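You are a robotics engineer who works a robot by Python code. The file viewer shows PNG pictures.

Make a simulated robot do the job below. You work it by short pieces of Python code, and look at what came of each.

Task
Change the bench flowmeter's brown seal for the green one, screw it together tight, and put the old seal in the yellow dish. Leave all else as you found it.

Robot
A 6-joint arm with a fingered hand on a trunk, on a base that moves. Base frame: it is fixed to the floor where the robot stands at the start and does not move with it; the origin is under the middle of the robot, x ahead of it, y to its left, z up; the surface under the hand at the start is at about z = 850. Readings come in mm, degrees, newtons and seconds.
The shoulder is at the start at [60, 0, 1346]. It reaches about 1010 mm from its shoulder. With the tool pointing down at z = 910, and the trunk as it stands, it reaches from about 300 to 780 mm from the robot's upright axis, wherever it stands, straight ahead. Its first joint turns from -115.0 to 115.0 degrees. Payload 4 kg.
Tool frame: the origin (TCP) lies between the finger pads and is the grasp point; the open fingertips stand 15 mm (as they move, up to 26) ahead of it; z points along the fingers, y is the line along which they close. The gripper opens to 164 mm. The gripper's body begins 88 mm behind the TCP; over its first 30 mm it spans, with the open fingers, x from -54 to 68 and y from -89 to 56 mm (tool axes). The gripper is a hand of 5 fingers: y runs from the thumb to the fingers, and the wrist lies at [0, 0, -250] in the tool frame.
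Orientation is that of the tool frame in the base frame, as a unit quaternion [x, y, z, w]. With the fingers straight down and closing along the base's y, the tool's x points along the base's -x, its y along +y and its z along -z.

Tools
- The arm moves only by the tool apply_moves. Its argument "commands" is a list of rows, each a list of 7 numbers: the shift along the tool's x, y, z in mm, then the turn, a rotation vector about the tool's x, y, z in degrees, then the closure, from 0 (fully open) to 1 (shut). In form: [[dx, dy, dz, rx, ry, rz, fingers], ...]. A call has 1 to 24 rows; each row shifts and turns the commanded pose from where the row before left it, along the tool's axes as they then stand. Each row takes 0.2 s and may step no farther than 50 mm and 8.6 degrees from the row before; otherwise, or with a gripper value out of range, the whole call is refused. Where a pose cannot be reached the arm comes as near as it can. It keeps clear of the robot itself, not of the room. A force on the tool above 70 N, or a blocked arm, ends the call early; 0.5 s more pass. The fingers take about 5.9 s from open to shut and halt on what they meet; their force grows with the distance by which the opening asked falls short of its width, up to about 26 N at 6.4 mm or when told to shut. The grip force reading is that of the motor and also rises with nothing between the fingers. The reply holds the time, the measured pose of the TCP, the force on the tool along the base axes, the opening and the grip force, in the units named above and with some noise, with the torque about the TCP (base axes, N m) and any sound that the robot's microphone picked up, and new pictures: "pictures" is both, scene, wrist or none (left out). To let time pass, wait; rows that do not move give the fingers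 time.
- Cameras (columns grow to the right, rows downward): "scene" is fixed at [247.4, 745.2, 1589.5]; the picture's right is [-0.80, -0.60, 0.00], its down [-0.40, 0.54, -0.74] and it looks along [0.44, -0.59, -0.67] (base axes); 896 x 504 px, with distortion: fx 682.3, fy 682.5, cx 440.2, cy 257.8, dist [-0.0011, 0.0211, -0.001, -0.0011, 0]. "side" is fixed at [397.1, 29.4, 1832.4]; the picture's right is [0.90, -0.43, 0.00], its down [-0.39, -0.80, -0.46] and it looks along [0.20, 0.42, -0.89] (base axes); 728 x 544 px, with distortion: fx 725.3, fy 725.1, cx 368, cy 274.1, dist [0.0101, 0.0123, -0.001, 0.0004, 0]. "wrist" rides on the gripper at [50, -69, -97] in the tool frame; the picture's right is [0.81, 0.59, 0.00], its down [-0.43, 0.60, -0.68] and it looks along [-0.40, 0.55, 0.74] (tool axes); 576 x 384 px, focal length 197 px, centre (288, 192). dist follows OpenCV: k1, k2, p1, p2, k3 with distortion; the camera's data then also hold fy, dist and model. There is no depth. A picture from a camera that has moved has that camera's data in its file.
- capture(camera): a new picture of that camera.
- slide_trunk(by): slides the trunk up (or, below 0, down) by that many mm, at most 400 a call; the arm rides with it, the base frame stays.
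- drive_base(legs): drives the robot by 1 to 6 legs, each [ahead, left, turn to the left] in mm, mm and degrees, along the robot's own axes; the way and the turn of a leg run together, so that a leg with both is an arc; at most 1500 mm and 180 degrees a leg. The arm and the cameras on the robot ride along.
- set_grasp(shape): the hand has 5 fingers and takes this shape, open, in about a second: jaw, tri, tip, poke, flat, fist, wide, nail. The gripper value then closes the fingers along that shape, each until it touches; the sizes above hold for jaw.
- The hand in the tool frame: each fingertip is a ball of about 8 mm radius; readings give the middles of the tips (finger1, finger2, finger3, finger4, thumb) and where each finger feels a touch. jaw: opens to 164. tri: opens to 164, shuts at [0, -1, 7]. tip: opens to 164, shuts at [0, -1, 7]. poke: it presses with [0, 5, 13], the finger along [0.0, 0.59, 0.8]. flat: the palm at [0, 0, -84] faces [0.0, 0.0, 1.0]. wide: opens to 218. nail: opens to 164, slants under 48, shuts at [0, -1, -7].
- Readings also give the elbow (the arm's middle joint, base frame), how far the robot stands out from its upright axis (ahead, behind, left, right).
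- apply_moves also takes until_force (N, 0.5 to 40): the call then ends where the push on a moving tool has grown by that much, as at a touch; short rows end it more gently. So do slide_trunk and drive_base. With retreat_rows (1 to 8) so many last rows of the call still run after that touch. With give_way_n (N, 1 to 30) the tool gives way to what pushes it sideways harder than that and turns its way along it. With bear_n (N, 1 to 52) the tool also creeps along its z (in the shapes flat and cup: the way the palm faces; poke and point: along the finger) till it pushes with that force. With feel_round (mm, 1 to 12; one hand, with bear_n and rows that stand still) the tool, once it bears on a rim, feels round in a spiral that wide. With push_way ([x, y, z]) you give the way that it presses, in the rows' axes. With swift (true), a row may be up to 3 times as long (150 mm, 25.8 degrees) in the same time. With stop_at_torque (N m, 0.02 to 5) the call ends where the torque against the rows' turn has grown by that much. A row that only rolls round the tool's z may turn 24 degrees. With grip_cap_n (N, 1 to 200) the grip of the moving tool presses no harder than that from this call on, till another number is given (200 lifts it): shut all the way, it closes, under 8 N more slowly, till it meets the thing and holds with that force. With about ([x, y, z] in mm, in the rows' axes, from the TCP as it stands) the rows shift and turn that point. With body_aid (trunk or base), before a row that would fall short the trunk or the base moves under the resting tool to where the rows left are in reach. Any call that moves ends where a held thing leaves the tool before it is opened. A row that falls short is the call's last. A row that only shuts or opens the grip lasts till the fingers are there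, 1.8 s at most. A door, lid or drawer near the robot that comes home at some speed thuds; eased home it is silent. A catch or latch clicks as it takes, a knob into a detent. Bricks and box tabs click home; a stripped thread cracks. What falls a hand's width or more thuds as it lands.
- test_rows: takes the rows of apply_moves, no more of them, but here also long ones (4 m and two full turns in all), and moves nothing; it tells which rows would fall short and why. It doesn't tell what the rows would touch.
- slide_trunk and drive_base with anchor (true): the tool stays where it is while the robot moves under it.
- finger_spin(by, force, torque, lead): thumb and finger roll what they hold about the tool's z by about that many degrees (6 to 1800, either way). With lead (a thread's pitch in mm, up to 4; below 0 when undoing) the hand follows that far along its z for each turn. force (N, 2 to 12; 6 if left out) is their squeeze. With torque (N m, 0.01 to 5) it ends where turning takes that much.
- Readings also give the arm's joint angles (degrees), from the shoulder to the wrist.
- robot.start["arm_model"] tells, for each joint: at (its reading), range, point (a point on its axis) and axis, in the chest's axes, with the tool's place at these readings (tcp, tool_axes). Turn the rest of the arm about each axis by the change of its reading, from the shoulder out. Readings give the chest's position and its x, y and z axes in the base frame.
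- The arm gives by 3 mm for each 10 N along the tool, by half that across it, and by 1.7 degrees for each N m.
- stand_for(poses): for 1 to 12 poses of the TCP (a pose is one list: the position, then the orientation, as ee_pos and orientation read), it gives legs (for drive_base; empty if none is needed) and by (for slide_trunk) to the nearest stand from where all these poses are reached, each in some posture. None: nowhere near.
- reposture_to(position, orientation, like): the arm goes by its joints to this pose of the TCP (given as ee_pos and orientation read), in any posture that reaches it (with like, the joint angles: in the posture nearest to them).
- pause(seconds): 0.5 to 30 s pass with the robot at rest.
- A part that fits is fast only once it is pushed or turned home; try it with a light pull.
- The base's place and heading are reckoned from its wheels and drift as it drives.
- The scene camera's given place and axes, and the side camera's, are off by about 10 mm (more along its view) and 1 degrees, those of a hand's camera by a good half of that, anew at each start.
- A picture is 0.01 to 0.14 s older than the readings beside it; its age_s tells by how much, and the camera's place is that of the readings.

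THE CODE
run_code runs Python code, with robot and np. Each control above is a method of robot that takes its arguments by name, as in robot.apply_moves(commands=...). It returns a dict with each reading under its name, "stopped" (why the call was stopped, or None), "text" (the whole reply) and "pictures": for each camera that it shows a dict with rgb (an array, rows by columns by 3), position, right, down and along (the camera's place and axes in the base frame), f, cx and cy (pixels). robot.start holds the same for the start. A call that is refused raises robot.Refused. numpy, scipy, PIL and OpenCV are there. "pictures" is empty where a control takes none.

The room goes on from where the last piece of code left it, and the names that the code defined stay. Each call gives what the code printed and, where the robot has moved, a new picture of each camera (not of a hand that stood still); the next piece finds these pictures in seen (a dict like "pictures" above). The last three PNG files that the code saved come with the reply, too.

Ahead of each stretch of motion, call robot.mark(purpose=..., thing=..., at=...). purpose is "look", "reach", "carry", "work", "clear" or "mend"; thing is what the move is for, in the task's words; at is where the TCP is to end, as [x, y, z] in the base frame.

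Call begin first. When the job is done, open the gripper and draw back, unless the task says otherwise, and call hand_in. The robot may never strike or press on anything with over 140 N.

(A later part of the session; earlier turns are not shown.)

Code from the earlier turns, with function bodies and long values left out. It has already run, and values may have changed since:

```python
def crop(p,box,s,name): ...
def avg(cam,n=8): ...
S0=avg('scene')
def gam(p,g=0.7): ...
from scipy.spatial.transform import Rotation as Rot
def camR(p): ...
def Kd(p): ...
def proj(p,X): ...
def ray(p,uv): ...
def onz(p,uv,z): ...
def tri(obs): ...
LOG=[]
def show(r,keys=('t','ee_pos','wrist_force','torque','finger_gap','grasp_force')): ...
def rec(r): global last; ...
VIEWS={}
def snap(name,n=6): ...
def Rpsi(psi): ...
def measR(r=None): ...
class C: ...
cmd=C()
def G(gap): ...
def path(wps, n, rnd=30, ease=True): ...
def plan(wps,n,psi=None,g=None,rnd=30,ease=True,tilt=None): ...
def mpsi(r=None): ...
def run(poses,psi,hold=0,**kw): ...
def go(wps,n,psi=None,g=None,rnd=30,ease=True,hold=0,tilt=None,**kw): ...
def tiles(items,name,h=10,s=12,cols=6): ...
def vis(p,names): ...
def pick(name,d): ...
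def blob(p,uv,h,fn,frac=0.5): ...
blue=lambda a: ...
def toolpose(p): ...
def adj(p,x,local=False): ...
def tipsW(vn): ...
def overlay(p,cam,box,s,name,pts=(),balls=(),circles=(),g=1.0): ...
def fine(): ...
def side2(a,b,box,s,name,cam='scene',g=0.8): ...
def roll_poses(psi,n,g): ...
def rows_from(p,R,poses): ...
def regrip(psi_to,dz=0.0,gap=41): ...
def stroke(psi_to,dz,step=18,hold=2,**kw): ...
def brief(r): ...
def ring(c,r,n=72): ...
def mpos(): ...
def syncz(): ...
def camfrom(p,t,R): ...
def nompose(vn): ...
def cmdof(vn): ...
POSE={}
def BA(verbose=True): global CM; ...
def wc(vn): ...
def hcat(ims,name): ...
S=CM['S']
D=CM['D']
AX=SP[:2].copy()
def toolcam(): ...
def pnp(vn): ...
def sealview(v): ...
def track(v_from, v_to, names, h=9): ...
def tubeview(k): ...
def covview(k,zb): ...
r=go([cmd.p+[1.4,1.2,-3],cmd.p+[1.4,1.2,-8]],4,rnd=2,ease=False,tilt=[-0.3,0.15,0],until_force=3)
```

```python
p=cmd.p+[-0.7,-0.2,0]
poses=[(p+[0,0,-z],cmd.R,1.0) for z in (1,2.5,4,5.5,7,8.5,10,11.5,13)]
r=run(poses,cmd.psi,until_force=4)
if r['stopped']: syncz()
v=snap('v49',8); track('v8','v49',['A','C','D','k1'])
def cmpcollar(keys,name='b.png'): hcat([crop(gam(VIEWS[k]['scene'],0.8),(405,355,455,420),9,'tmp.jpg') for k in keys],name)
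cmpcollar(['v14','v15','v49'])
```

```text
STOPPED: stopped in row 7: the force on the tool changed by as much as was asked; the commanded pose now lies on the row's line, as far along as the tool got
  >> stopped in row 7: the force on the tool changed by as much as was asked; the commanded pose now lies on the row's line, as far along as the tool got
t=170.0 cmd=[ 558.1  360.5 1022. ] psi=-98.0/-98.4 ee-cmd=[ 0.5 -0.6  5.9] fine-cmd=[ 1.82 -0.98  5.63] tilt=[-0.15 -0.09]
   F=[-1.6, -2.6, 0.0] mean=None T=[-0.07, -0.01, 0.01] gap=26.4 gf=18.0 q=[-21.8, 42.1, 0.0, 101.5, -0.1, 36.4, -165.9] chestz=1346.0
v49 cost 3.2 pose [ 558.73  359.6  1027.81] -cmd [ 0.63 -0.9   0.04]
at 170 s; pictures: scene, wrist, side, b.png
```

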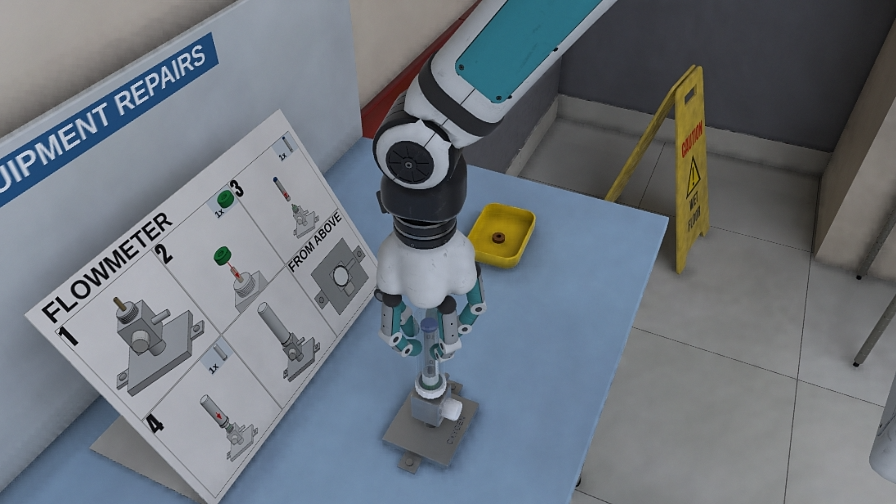

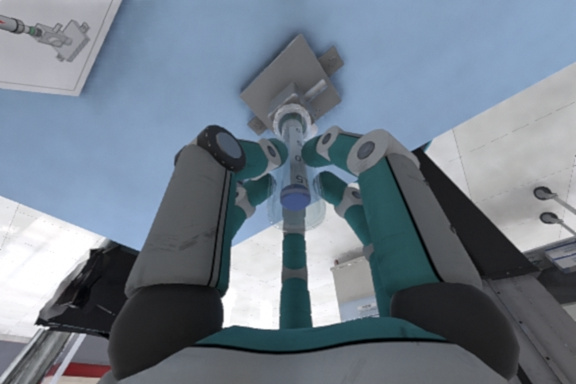

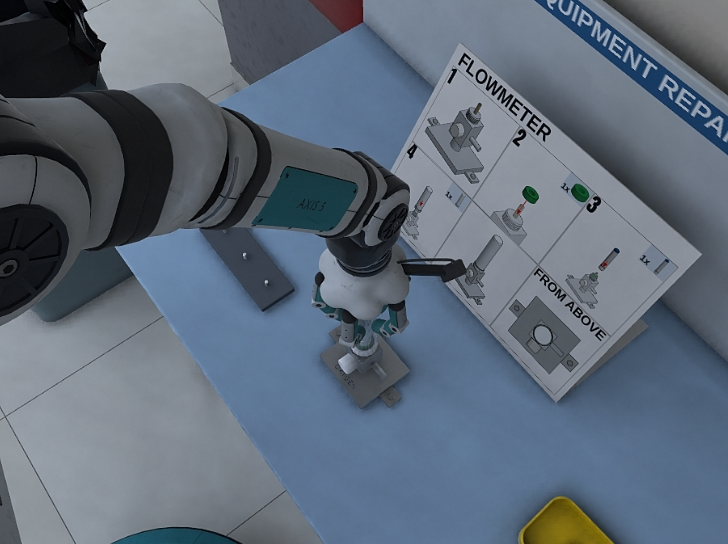

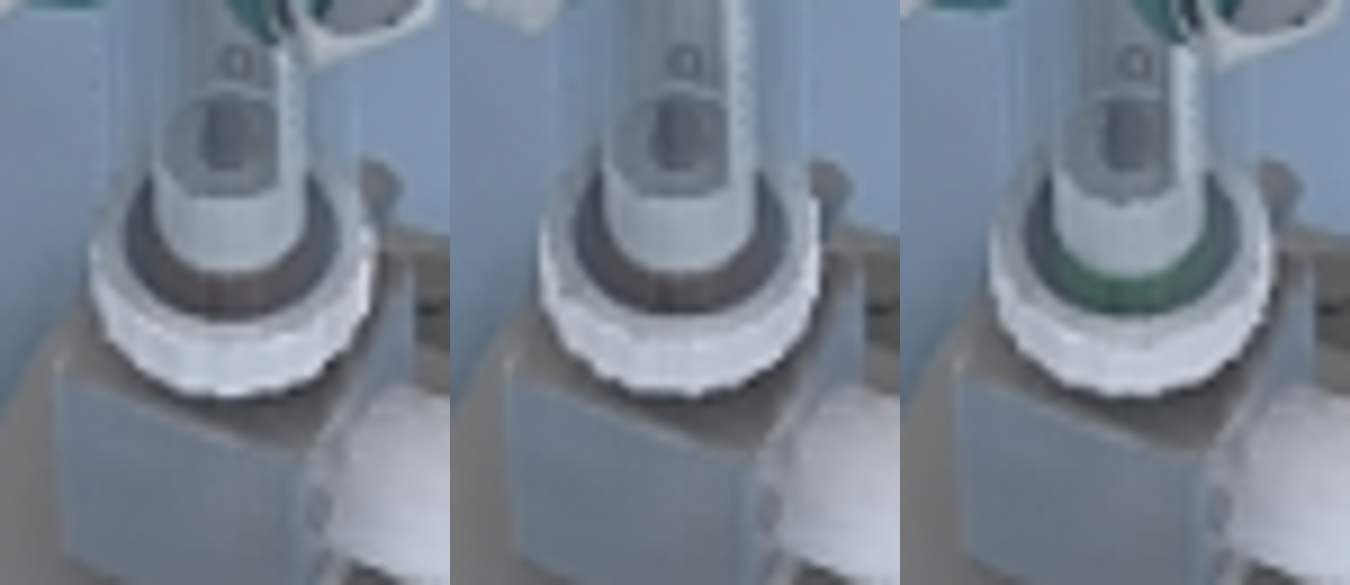

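```python
robot.mark(purpose='work',thing='flowmeter cover',at=[*AX,1022])
def screw(psi_to,d,step=18,hold=2,**kw):
    p1=cmd.p+np.array(d,float); Rb=cmd.R; ps0=cmd.psi; Rz=lambda a:Rb*Rot.from_euler('z',a,degrees=True)
    poses=[(p1,Rz(min(8,step)),cmd.g)]; rest=psi_to-ps0-min(8,step); n=int(np.ceil(rest/step))
    poses+=[(p1,Rz(min(8,step)+rest*(i+1)/n),cmd.g) for i in range(n)]
    r=run(poses,psi_to,hold=hold,**kw)
    if r['stopped']:
        cmd.psi=r['joint angles'][6]+68.0; cmd.psi=mpsi(r)+0.2; cmd.R=Rz(cmd.psi-ps0); print('psi now',cmd.psi)
    return r
r=screw(228,[-0.5,-0.4,-2.2],step=17,stop_at_torque=0.3); v=snap('v50',8); cmpcollar(['v49','v50','v11'])
```

```text
t=174.4 cmd=[ 557.6   360.1  1025.57] psi=228.0/228.0 ee-cmd=[0.8  1.3  0.53] fine-cmd=[ 2.29  0.47 -0.55] tilt=[-0.28 -0.05]
   F=[-0.9, -1.7, -0.7] mean=[-1.73, -1.25, -0.09] T=[0.0, 0.01, 0.02] gap=26.5 gf=18.3 q=[-21.7, 42.4, 0.0, 101.4, 0.3, 36.4, 160.0] chestz=1346.0
at 174 s; pictures: scene, wrist, side, b.png
```

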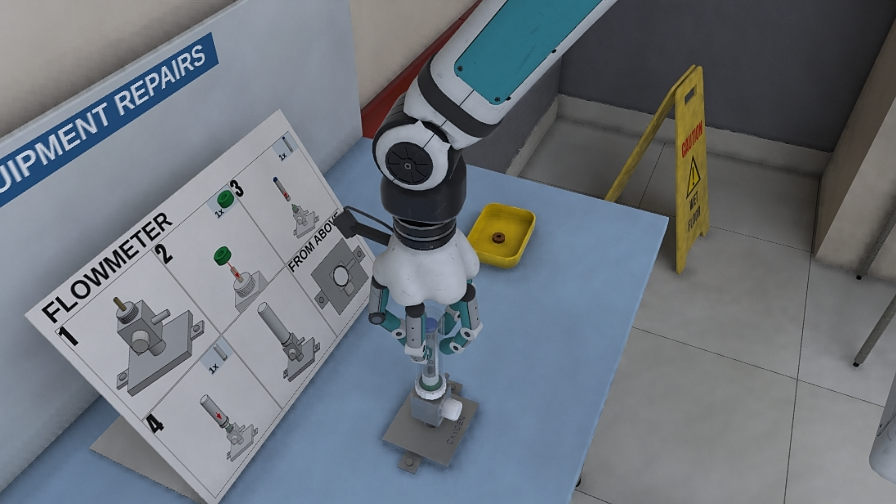

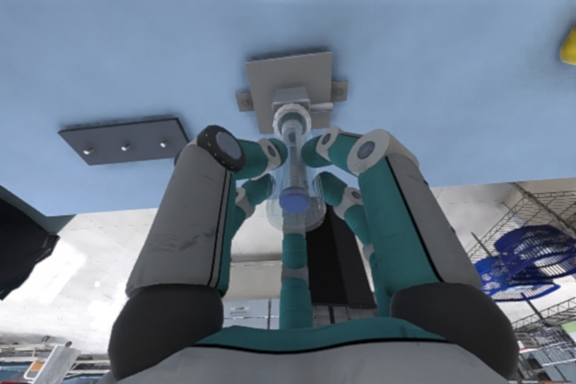

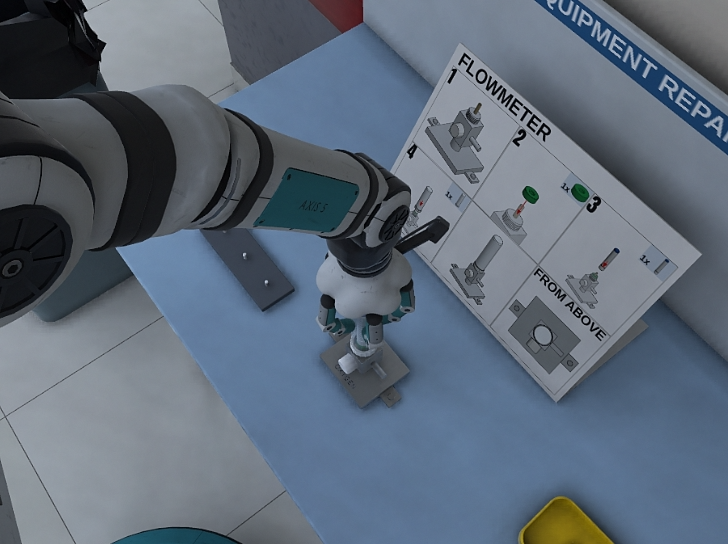

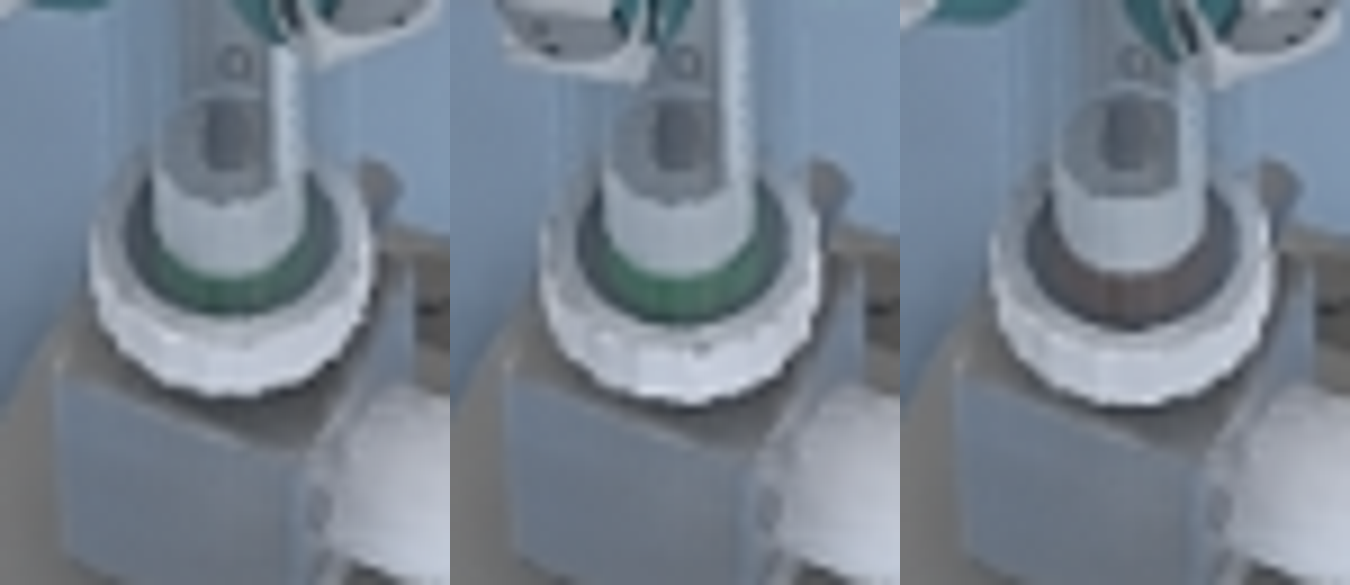

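```python
def regrip(psi_to,d=(0,0,0),gap=41,**kw):
    sg=np.sign(psi_to-cmd.psi); p1=cmd.p+np.array(d,float); Rz=lambda a:cmd.R*Rot.from_euler('z',a,degrees=True)
    poses=[(cmd.p.copy(),cmd.R,G(gap)),(p1,Rz(8*sg),G(gap))]
    rest=psi_to-cmd.psi-8*sg; n=int(np.ceil(abs(rest)/23.5))
    poses+=[(p1,Rz(8*sg+rest*(i+1)/n),G(gap)) for i in range(n)]
    poses+=[(p1,poses[-1][1],1.0)]
    return run(poses,psi_to,**kw)
r=regrip(-98,[-0.7,-0.3,-1],grip_cap_n=200)
r=screw(228,[0,0,-1.8],step=18,hold=0,stop_at_torque=0.3); v=snap('v51',6)
if not r['stopped']:
    r=regrip(-98,[0,0,0])
    r=screw(228,[0,0,-1.6],step=14,hold=0,stop_at_torque=0.25); v=snap('v52',6)
cmpcollar(['v50',list(VIEWS)[-1],'v5'])
```

```text
t=180.8 cmd=[ 556.9   359.8  1024.57] psi=-98.0/-98.0 ee-cmd=[ 0.8  -0.4  -0.07] fine-cmd=[ 2.34 -0.31 -0.3 ] tilt=[ 0.02 -0.  ]
   F=[2.7, 0.5, -2.8] mean=None T=[0.02, -0.03, -0.04] gap=28.1 gf=26.5 q=[-21.8, 42.3, 0.0, 101.9, -0.1, 35.6, -165.7] chestz=1346.6
t=185.1 cmd=[ 556.9   359.8  1022.77] psi=228.0/228.4 ee-cmd=[-0.4   0.7  -0.77] fine-cmd=[ 2.19  1.96 -0.85] tilt=[0.05 0.09]
   F=[0.7, 3.2, 0.4] mean=None T=[0.02, 0.03, 0.07] gap=28.1 gf=25.4 q=[-21.8, 42.5, 0.0, 101.9, 0.2, 35.5, 160.5] chestz=1346.6
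t=190.8 cmd=[ 556.9   359.8  1022.77] psi=-98.0/-97.9 ee-cmd=[0.6  1.   0.73] fine-cmd=[ 1.   -1.1  -0.43] tilt=[ 0.22 -0.25]
   F=[-0.7, -0.9, -0.5] mean=None T=[-0.03, 0.05, -0.03] gap=30.4 gf=18.1 q=[-21.9, 42.4, 0.0, 102.0, -0.5, 35.4, -165.1] chestz=1346.6
t=196.1 cmd=[ 556.9   359.8  1021.17] psi=228.0/228.1 ee-cmd=[0.1  0.2  0.33] fine-cmd=[ 2.36 -0.2   0.  ] tilt=[-0.1 -0.1]
   F=[1.5, -0.4, 0.5] mean=None T=[-0.03, -0.06, 0.03] gap=30.3 gf=20.6 q=[-21.8, 42.6, 0.0, 101.8, 0.0, 35.5, 160.3] chestz=1346.6
at 196 s; pictures: scene, wrist, side, b.png
```

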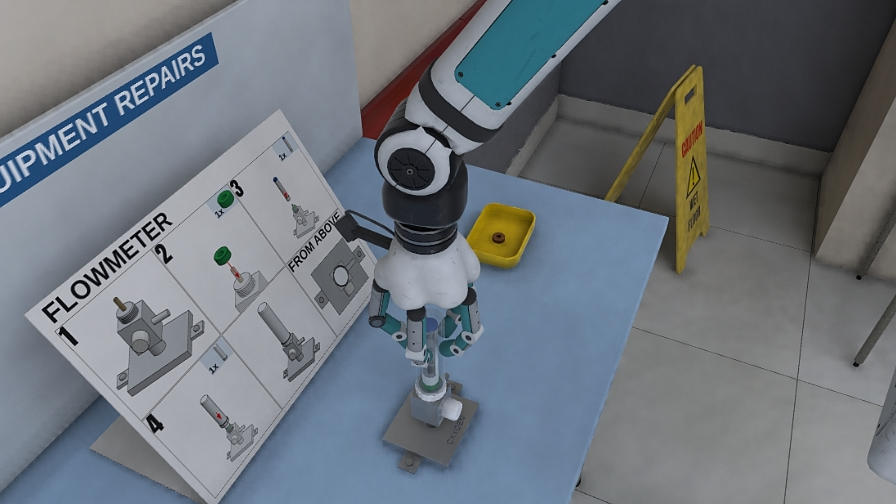

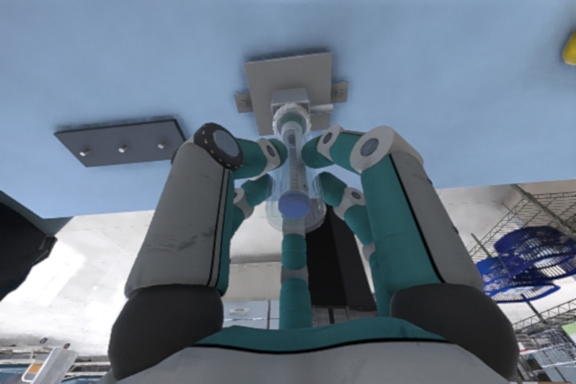

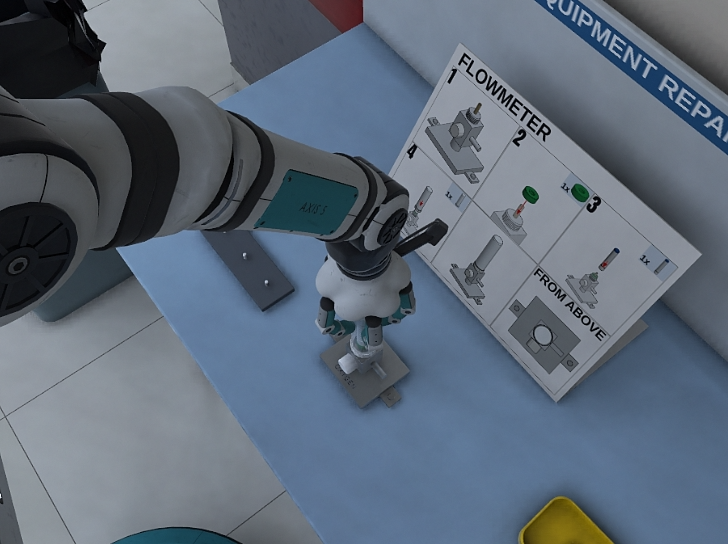

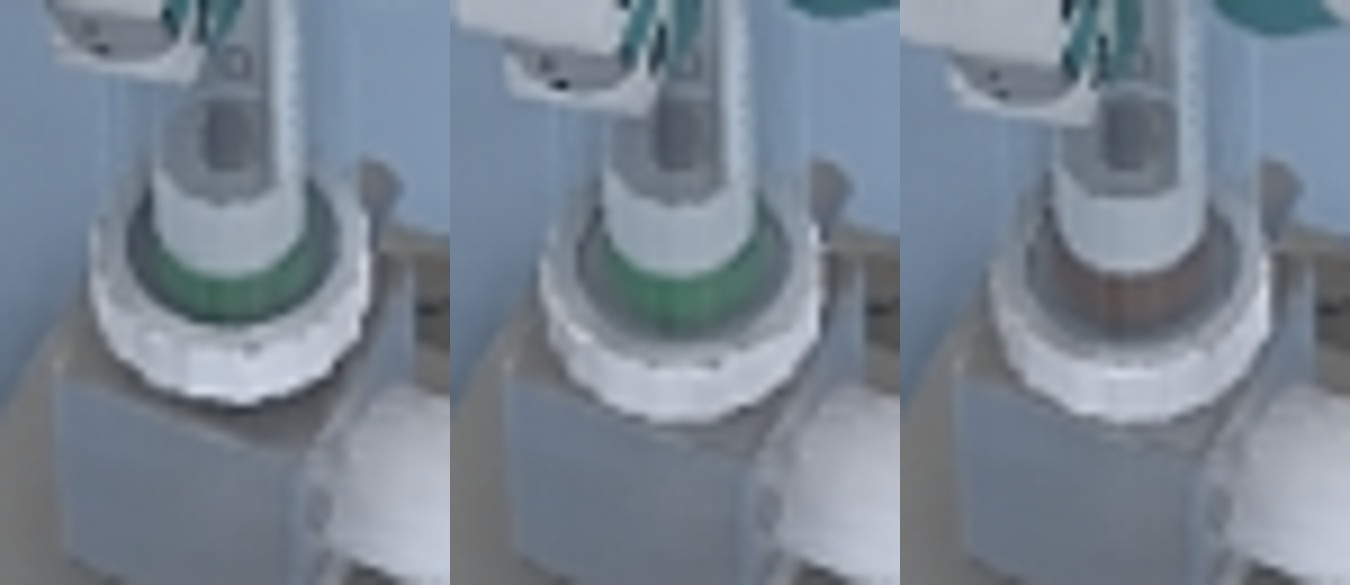

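```python
r=regrip(30,[0,0,0])
r=screw(170,[0,0,-0.6],step=6.5,hold=0,stop_at_torque=0.25); v=snap('v53',8); print(r['fingertips'],r.get('touch'))
cmpcollar(['v52','v53','v5'])
```

```text
t=200.9 cmd=[ 556.9   359.8  1021.17] psi=30.0/30.4 ee-cmd=[ 0.4   1.   -0.17] fine-cmd=[ 0.66 -1.09  1.27] tilt=[ 0.05 -0.06]
   F=[-0.2, -1.2, 0.9] mean=None T=[-0.02, 0.02, -0.05] gap=30.5 gf=25.7 q=[-21.8, 42.5, 0.0, 101.8, 0.0, 35.5, -37.5] chestz=1346.6
STOPPED: stopped in row 17: the torque grew by the amount asked; the commanded pose is now the measured one
  >> stopped in row 17: the torque grew by the amount asked; the commanded pose is now the measured one
t=204.9 cmd=[ 556.9   359.8  1020.57] psi=170.0/133.0 ee-cmd=[0.   0.7  0.93] fine-cmd=[ 1.89 -0.17 -0.16] tilt=[0.02 0.07]
   F=[2.6, 0.6, -0.4] mean=None T=[0.09, -0.04, 0.18] gap=30.7 gf=26.4 q=[-21.7, 42.5, 0.0, 102.0, 0.1, 35.3, 64.9] chestz=1346.7
psi now 133.17088663412684
[[21.1, -7.4, 4.2], [13.8, 15.4, 5.5], [-10.9, 17.8, 4.9], [-20.3, -6.2, 5.1], [-0.1, -21.6, 6.4]] [[15.6, -6.1, 4.8], [11.2, 12.0, 5.7], [-9.3, 13.6, 5.1], [-16.4, -3.0, 5.2], [1.4, -17.0, 5.3]]
at 205 s; pictures: scene, wrist, side, b.png
```

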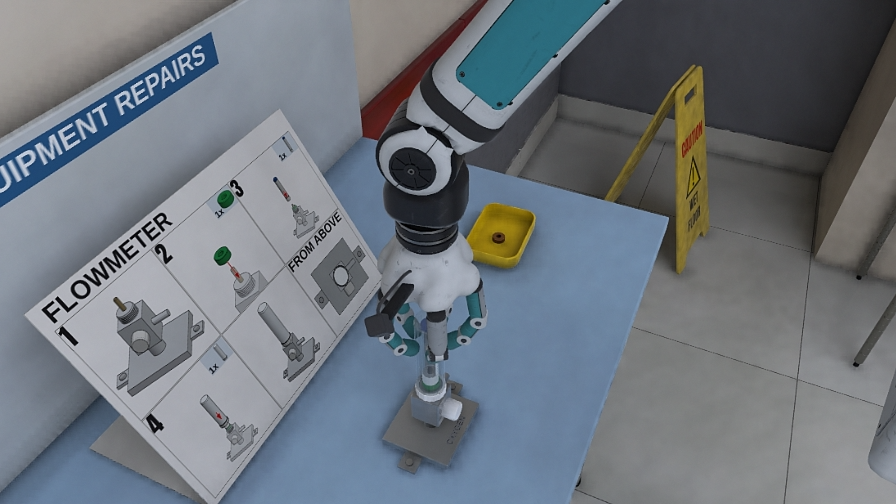

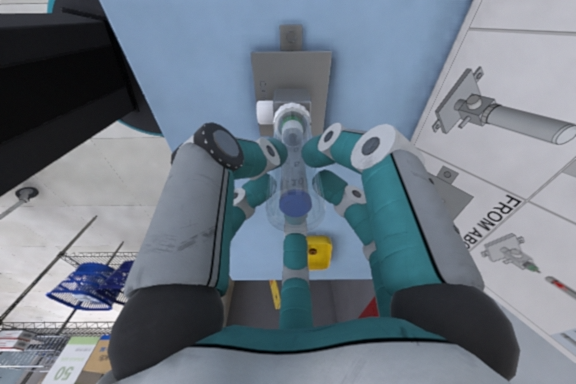

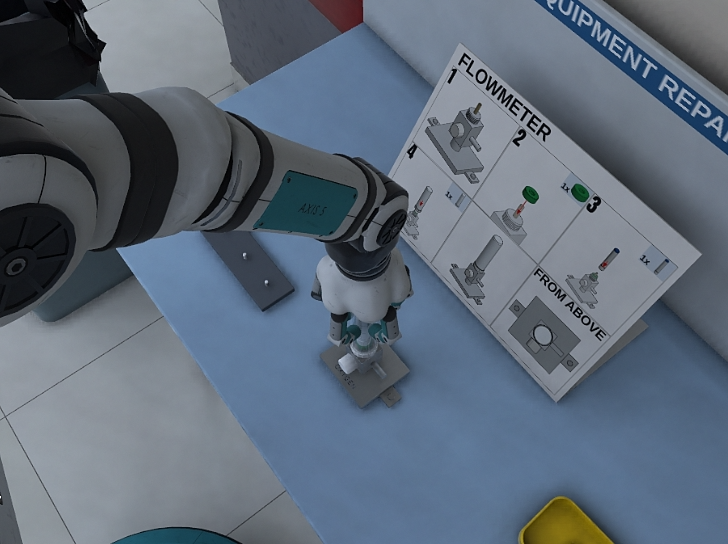

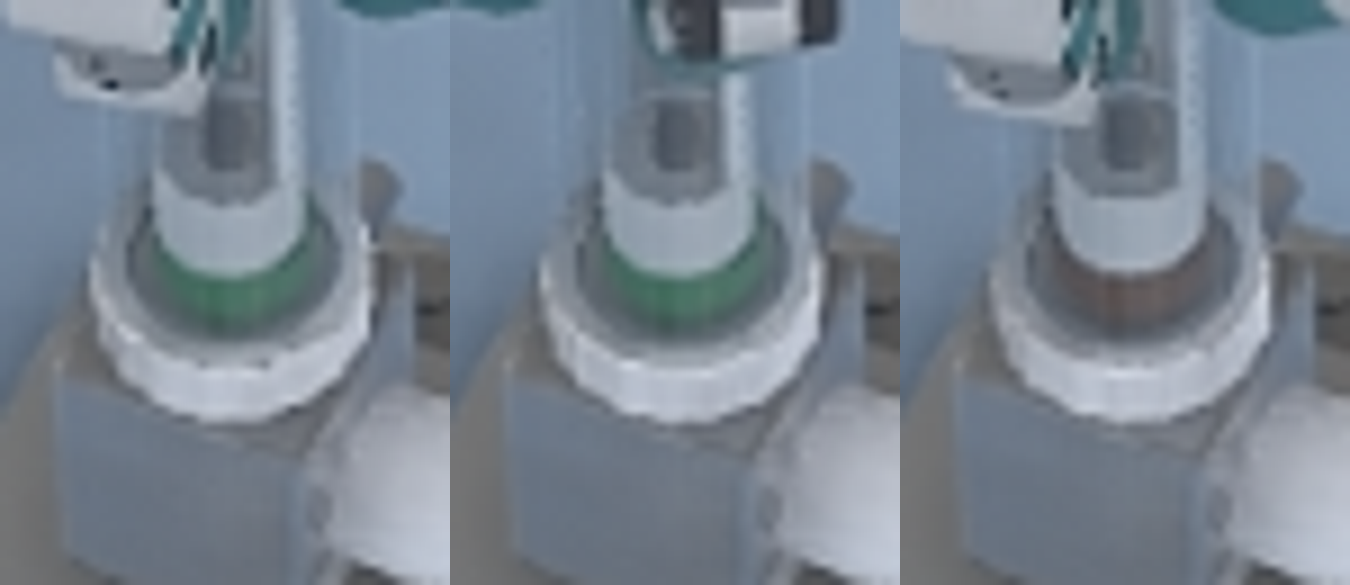

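```python
cmd.p=mpos()
r=screw(cmd.psi+8,[0,0,0],step=2,hold=2,stop_at_torque=0.25); v=snap('v54',12); print(r['fingertips'],r.get('touch'))
cmpcollar(['v53','v54','v5'])
def dif(a,b): 
    A=VIEWS[a]['scene']['f32'][394:403,417:445];B=VIEWS[b]['scene']['f32'][394:403,417:445]; return np.std(A/A.mean()-B/B.mean())*100
print(dif('v53','v54'),dif('v53','v5'),dif('v54','v5'),dif('v52','v5'),dif('v4','v5'))
```

```text
STOPPED: stopped in row 4: the torque grew by the amount asked; the commanded pose is now the measured one
  >> stopped in row 4: the torque grew by the amount asked; the commanded pose is now the measured one
t=206.9 cmd=[ 557.85  360.06 1020.95] psi=141.2/138.3 ee-cmd=[-0.65  0.44  0.55] fine-cmd=[0.02 0.1  0.46] tilt=[-0.18  0.31]
   F=[1.0, -1.3, 0.9] mean=None T=[-0.02, -0.01, 0.4] gap=30.7 gf=26.1 q=[-21.6, 42.7, 0.0, 101.8, 0.6, 35.5, 69.7] chestz=1345.4
psi now 138.47102116502242
[[20.0, -7.6, 5.3], [12.7, 16.0, 5.9], [-12.3, 17.8, 5.3], [-20.3, -6.2, 5.1], [-0.1, -21.6, 6.4]] [[15.7, -6.2, 4.5], [10.1, 12.5, 5.6], [-10.2, 13.2, 4.2], [-15.5, -6.0, 4.8], [1.5, -17.2, 5.9]]
6.711043869374386 4.805836582554963 7.350775234212488 7.557110092552978 2.0931184515261814
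at 207 s; pictures: scene, wrist, side, b.png
```

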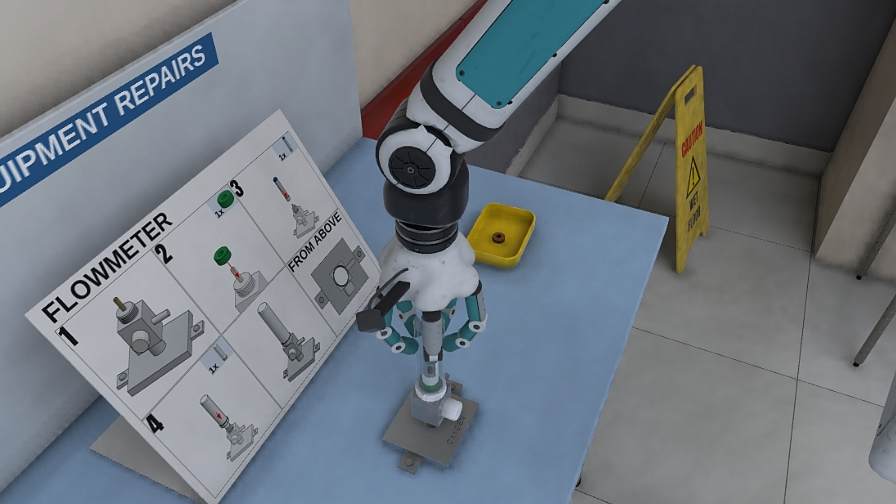

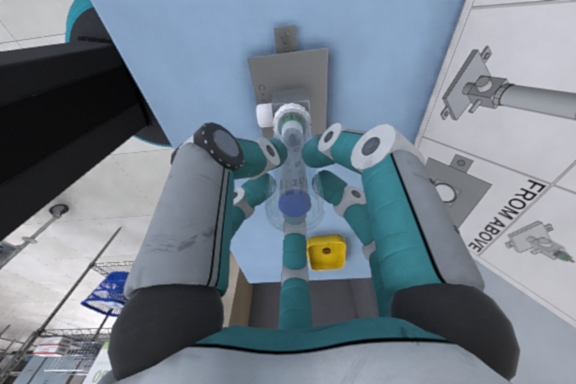

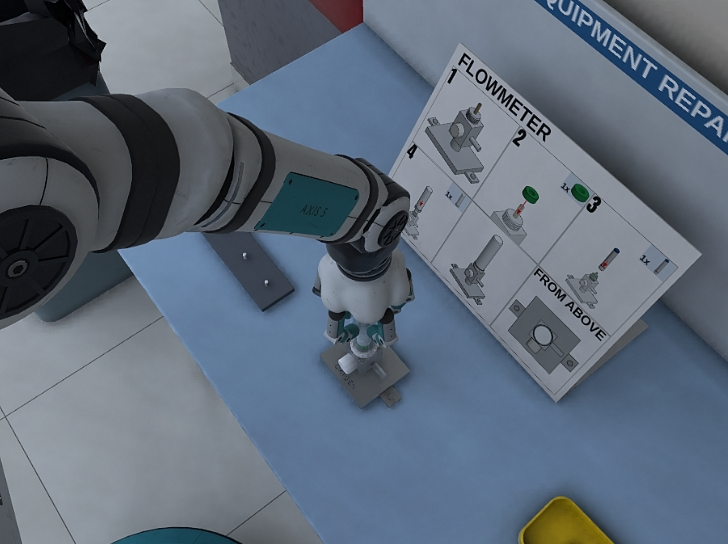

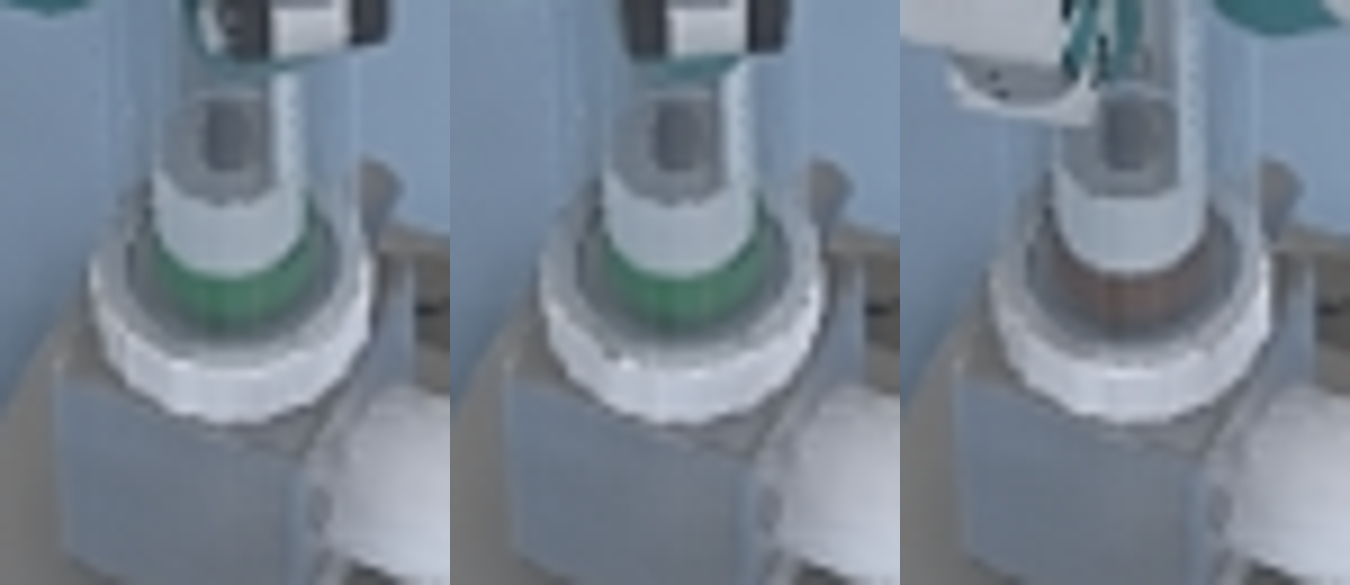

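```python
cmd.p=mpos()
robot.mark(purpose='clear',thing='flowmeter cover',at=[520,345,1170])
poses,ps=plan([[cmd.p[0],cmd.p[1],1140],[520,345,1170]],14,g=0.0,rnd=25)
r=run([(cmd.p.copy(),cmd.R,G(46))]+poses,ps); v=snap('v55',10)
hcat([crop(gam(p_,0.8),(370,190,550,485),3.6,'tmp.jpg') for p_ in (S0,v['scene'])],'a.png')
hcat([crop(gam(p_,0.8),(400,300,470,440),8,'tmp.jpg') for p_ in (S0,v['scene'])],'b.png')
print([ (l['t'],k,l[k]) for l in LOG for k in l if 'sound' in k or 'heard' in k])
```

```text
t=211.8 cmd=[ 520.  345. 1170.] psi=138.5/138.9 ee-cmd=[ 0.  -1.9 -3.1] fine-cmd=[-0.79 -2.42 -2.98] tilt=[0.37 0.5 ]
   F=[-0.3, -0.6, -0.6] mean=None T=[0.01, -0.02, 0.01] gap=163.1 gf=0.0 q=[-21.4, 21.3, 0.0, 110.8, 0.6, 47.4, 70.3] chestz=1345.4
[]
at 212 s; pictures: scene, wrist, side, a.png, b.png
```

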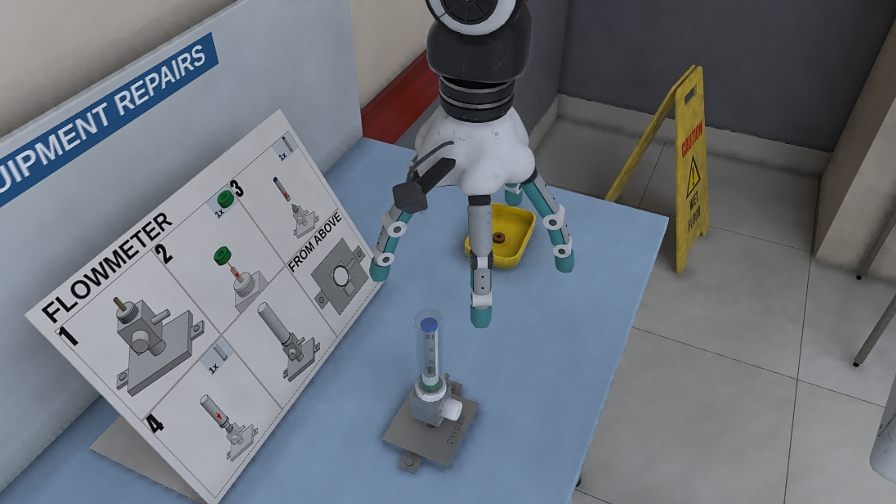

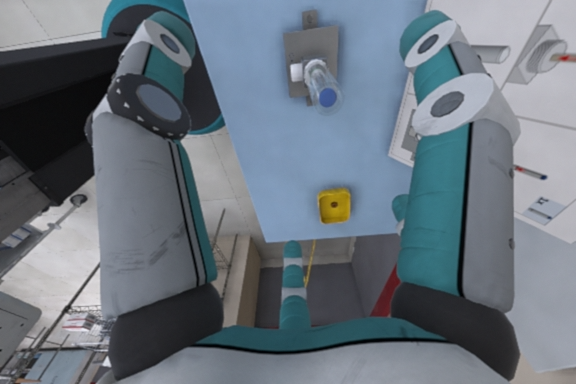

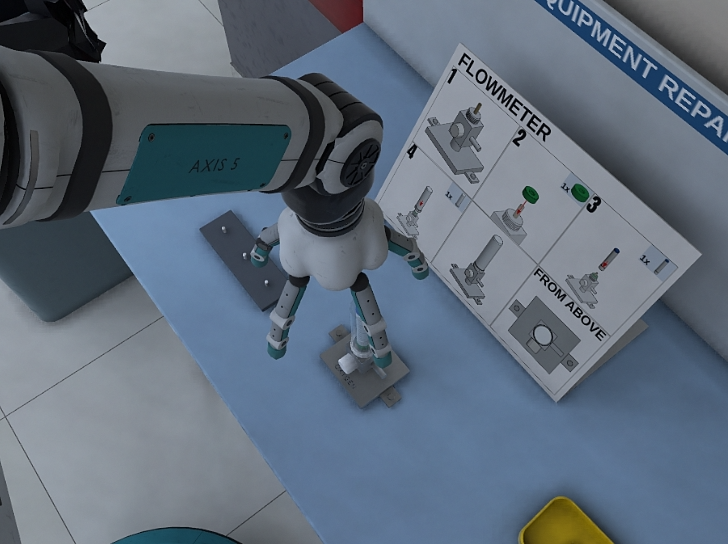

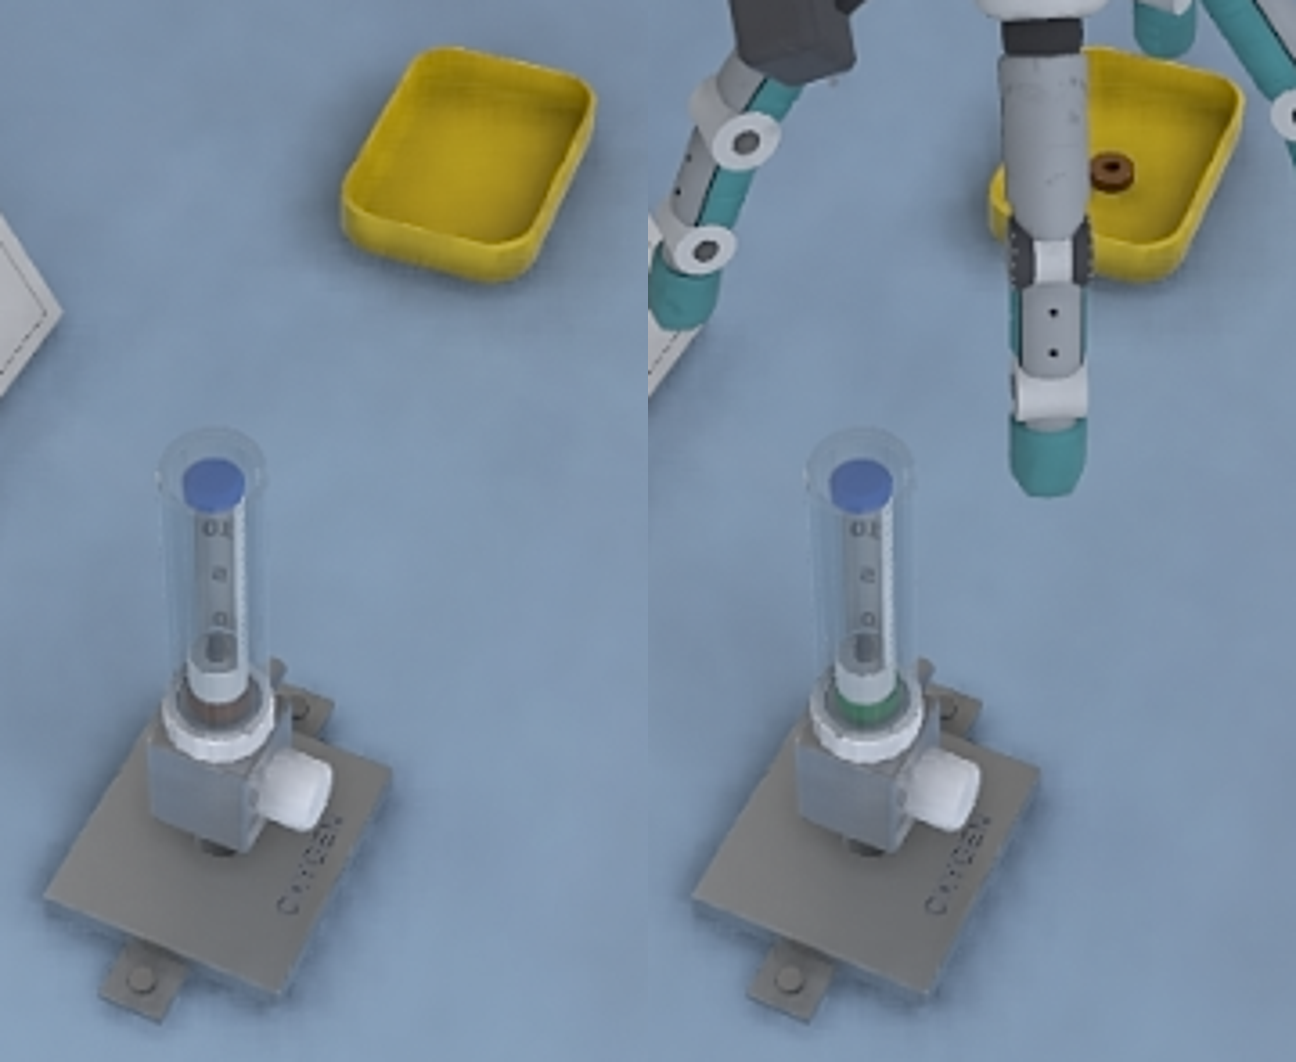

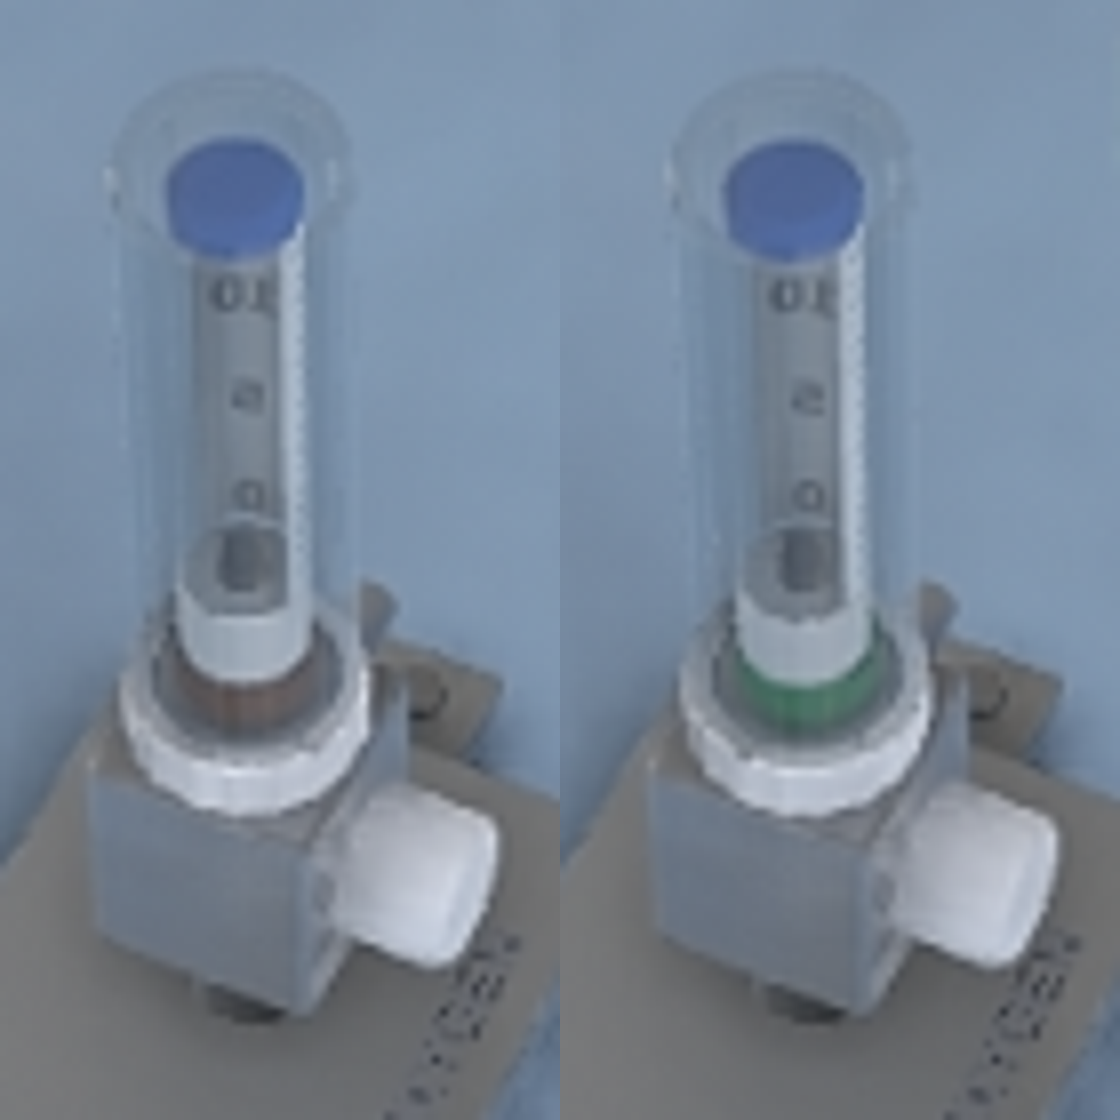

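Request:
hand_in()

```text
Handed in.
```

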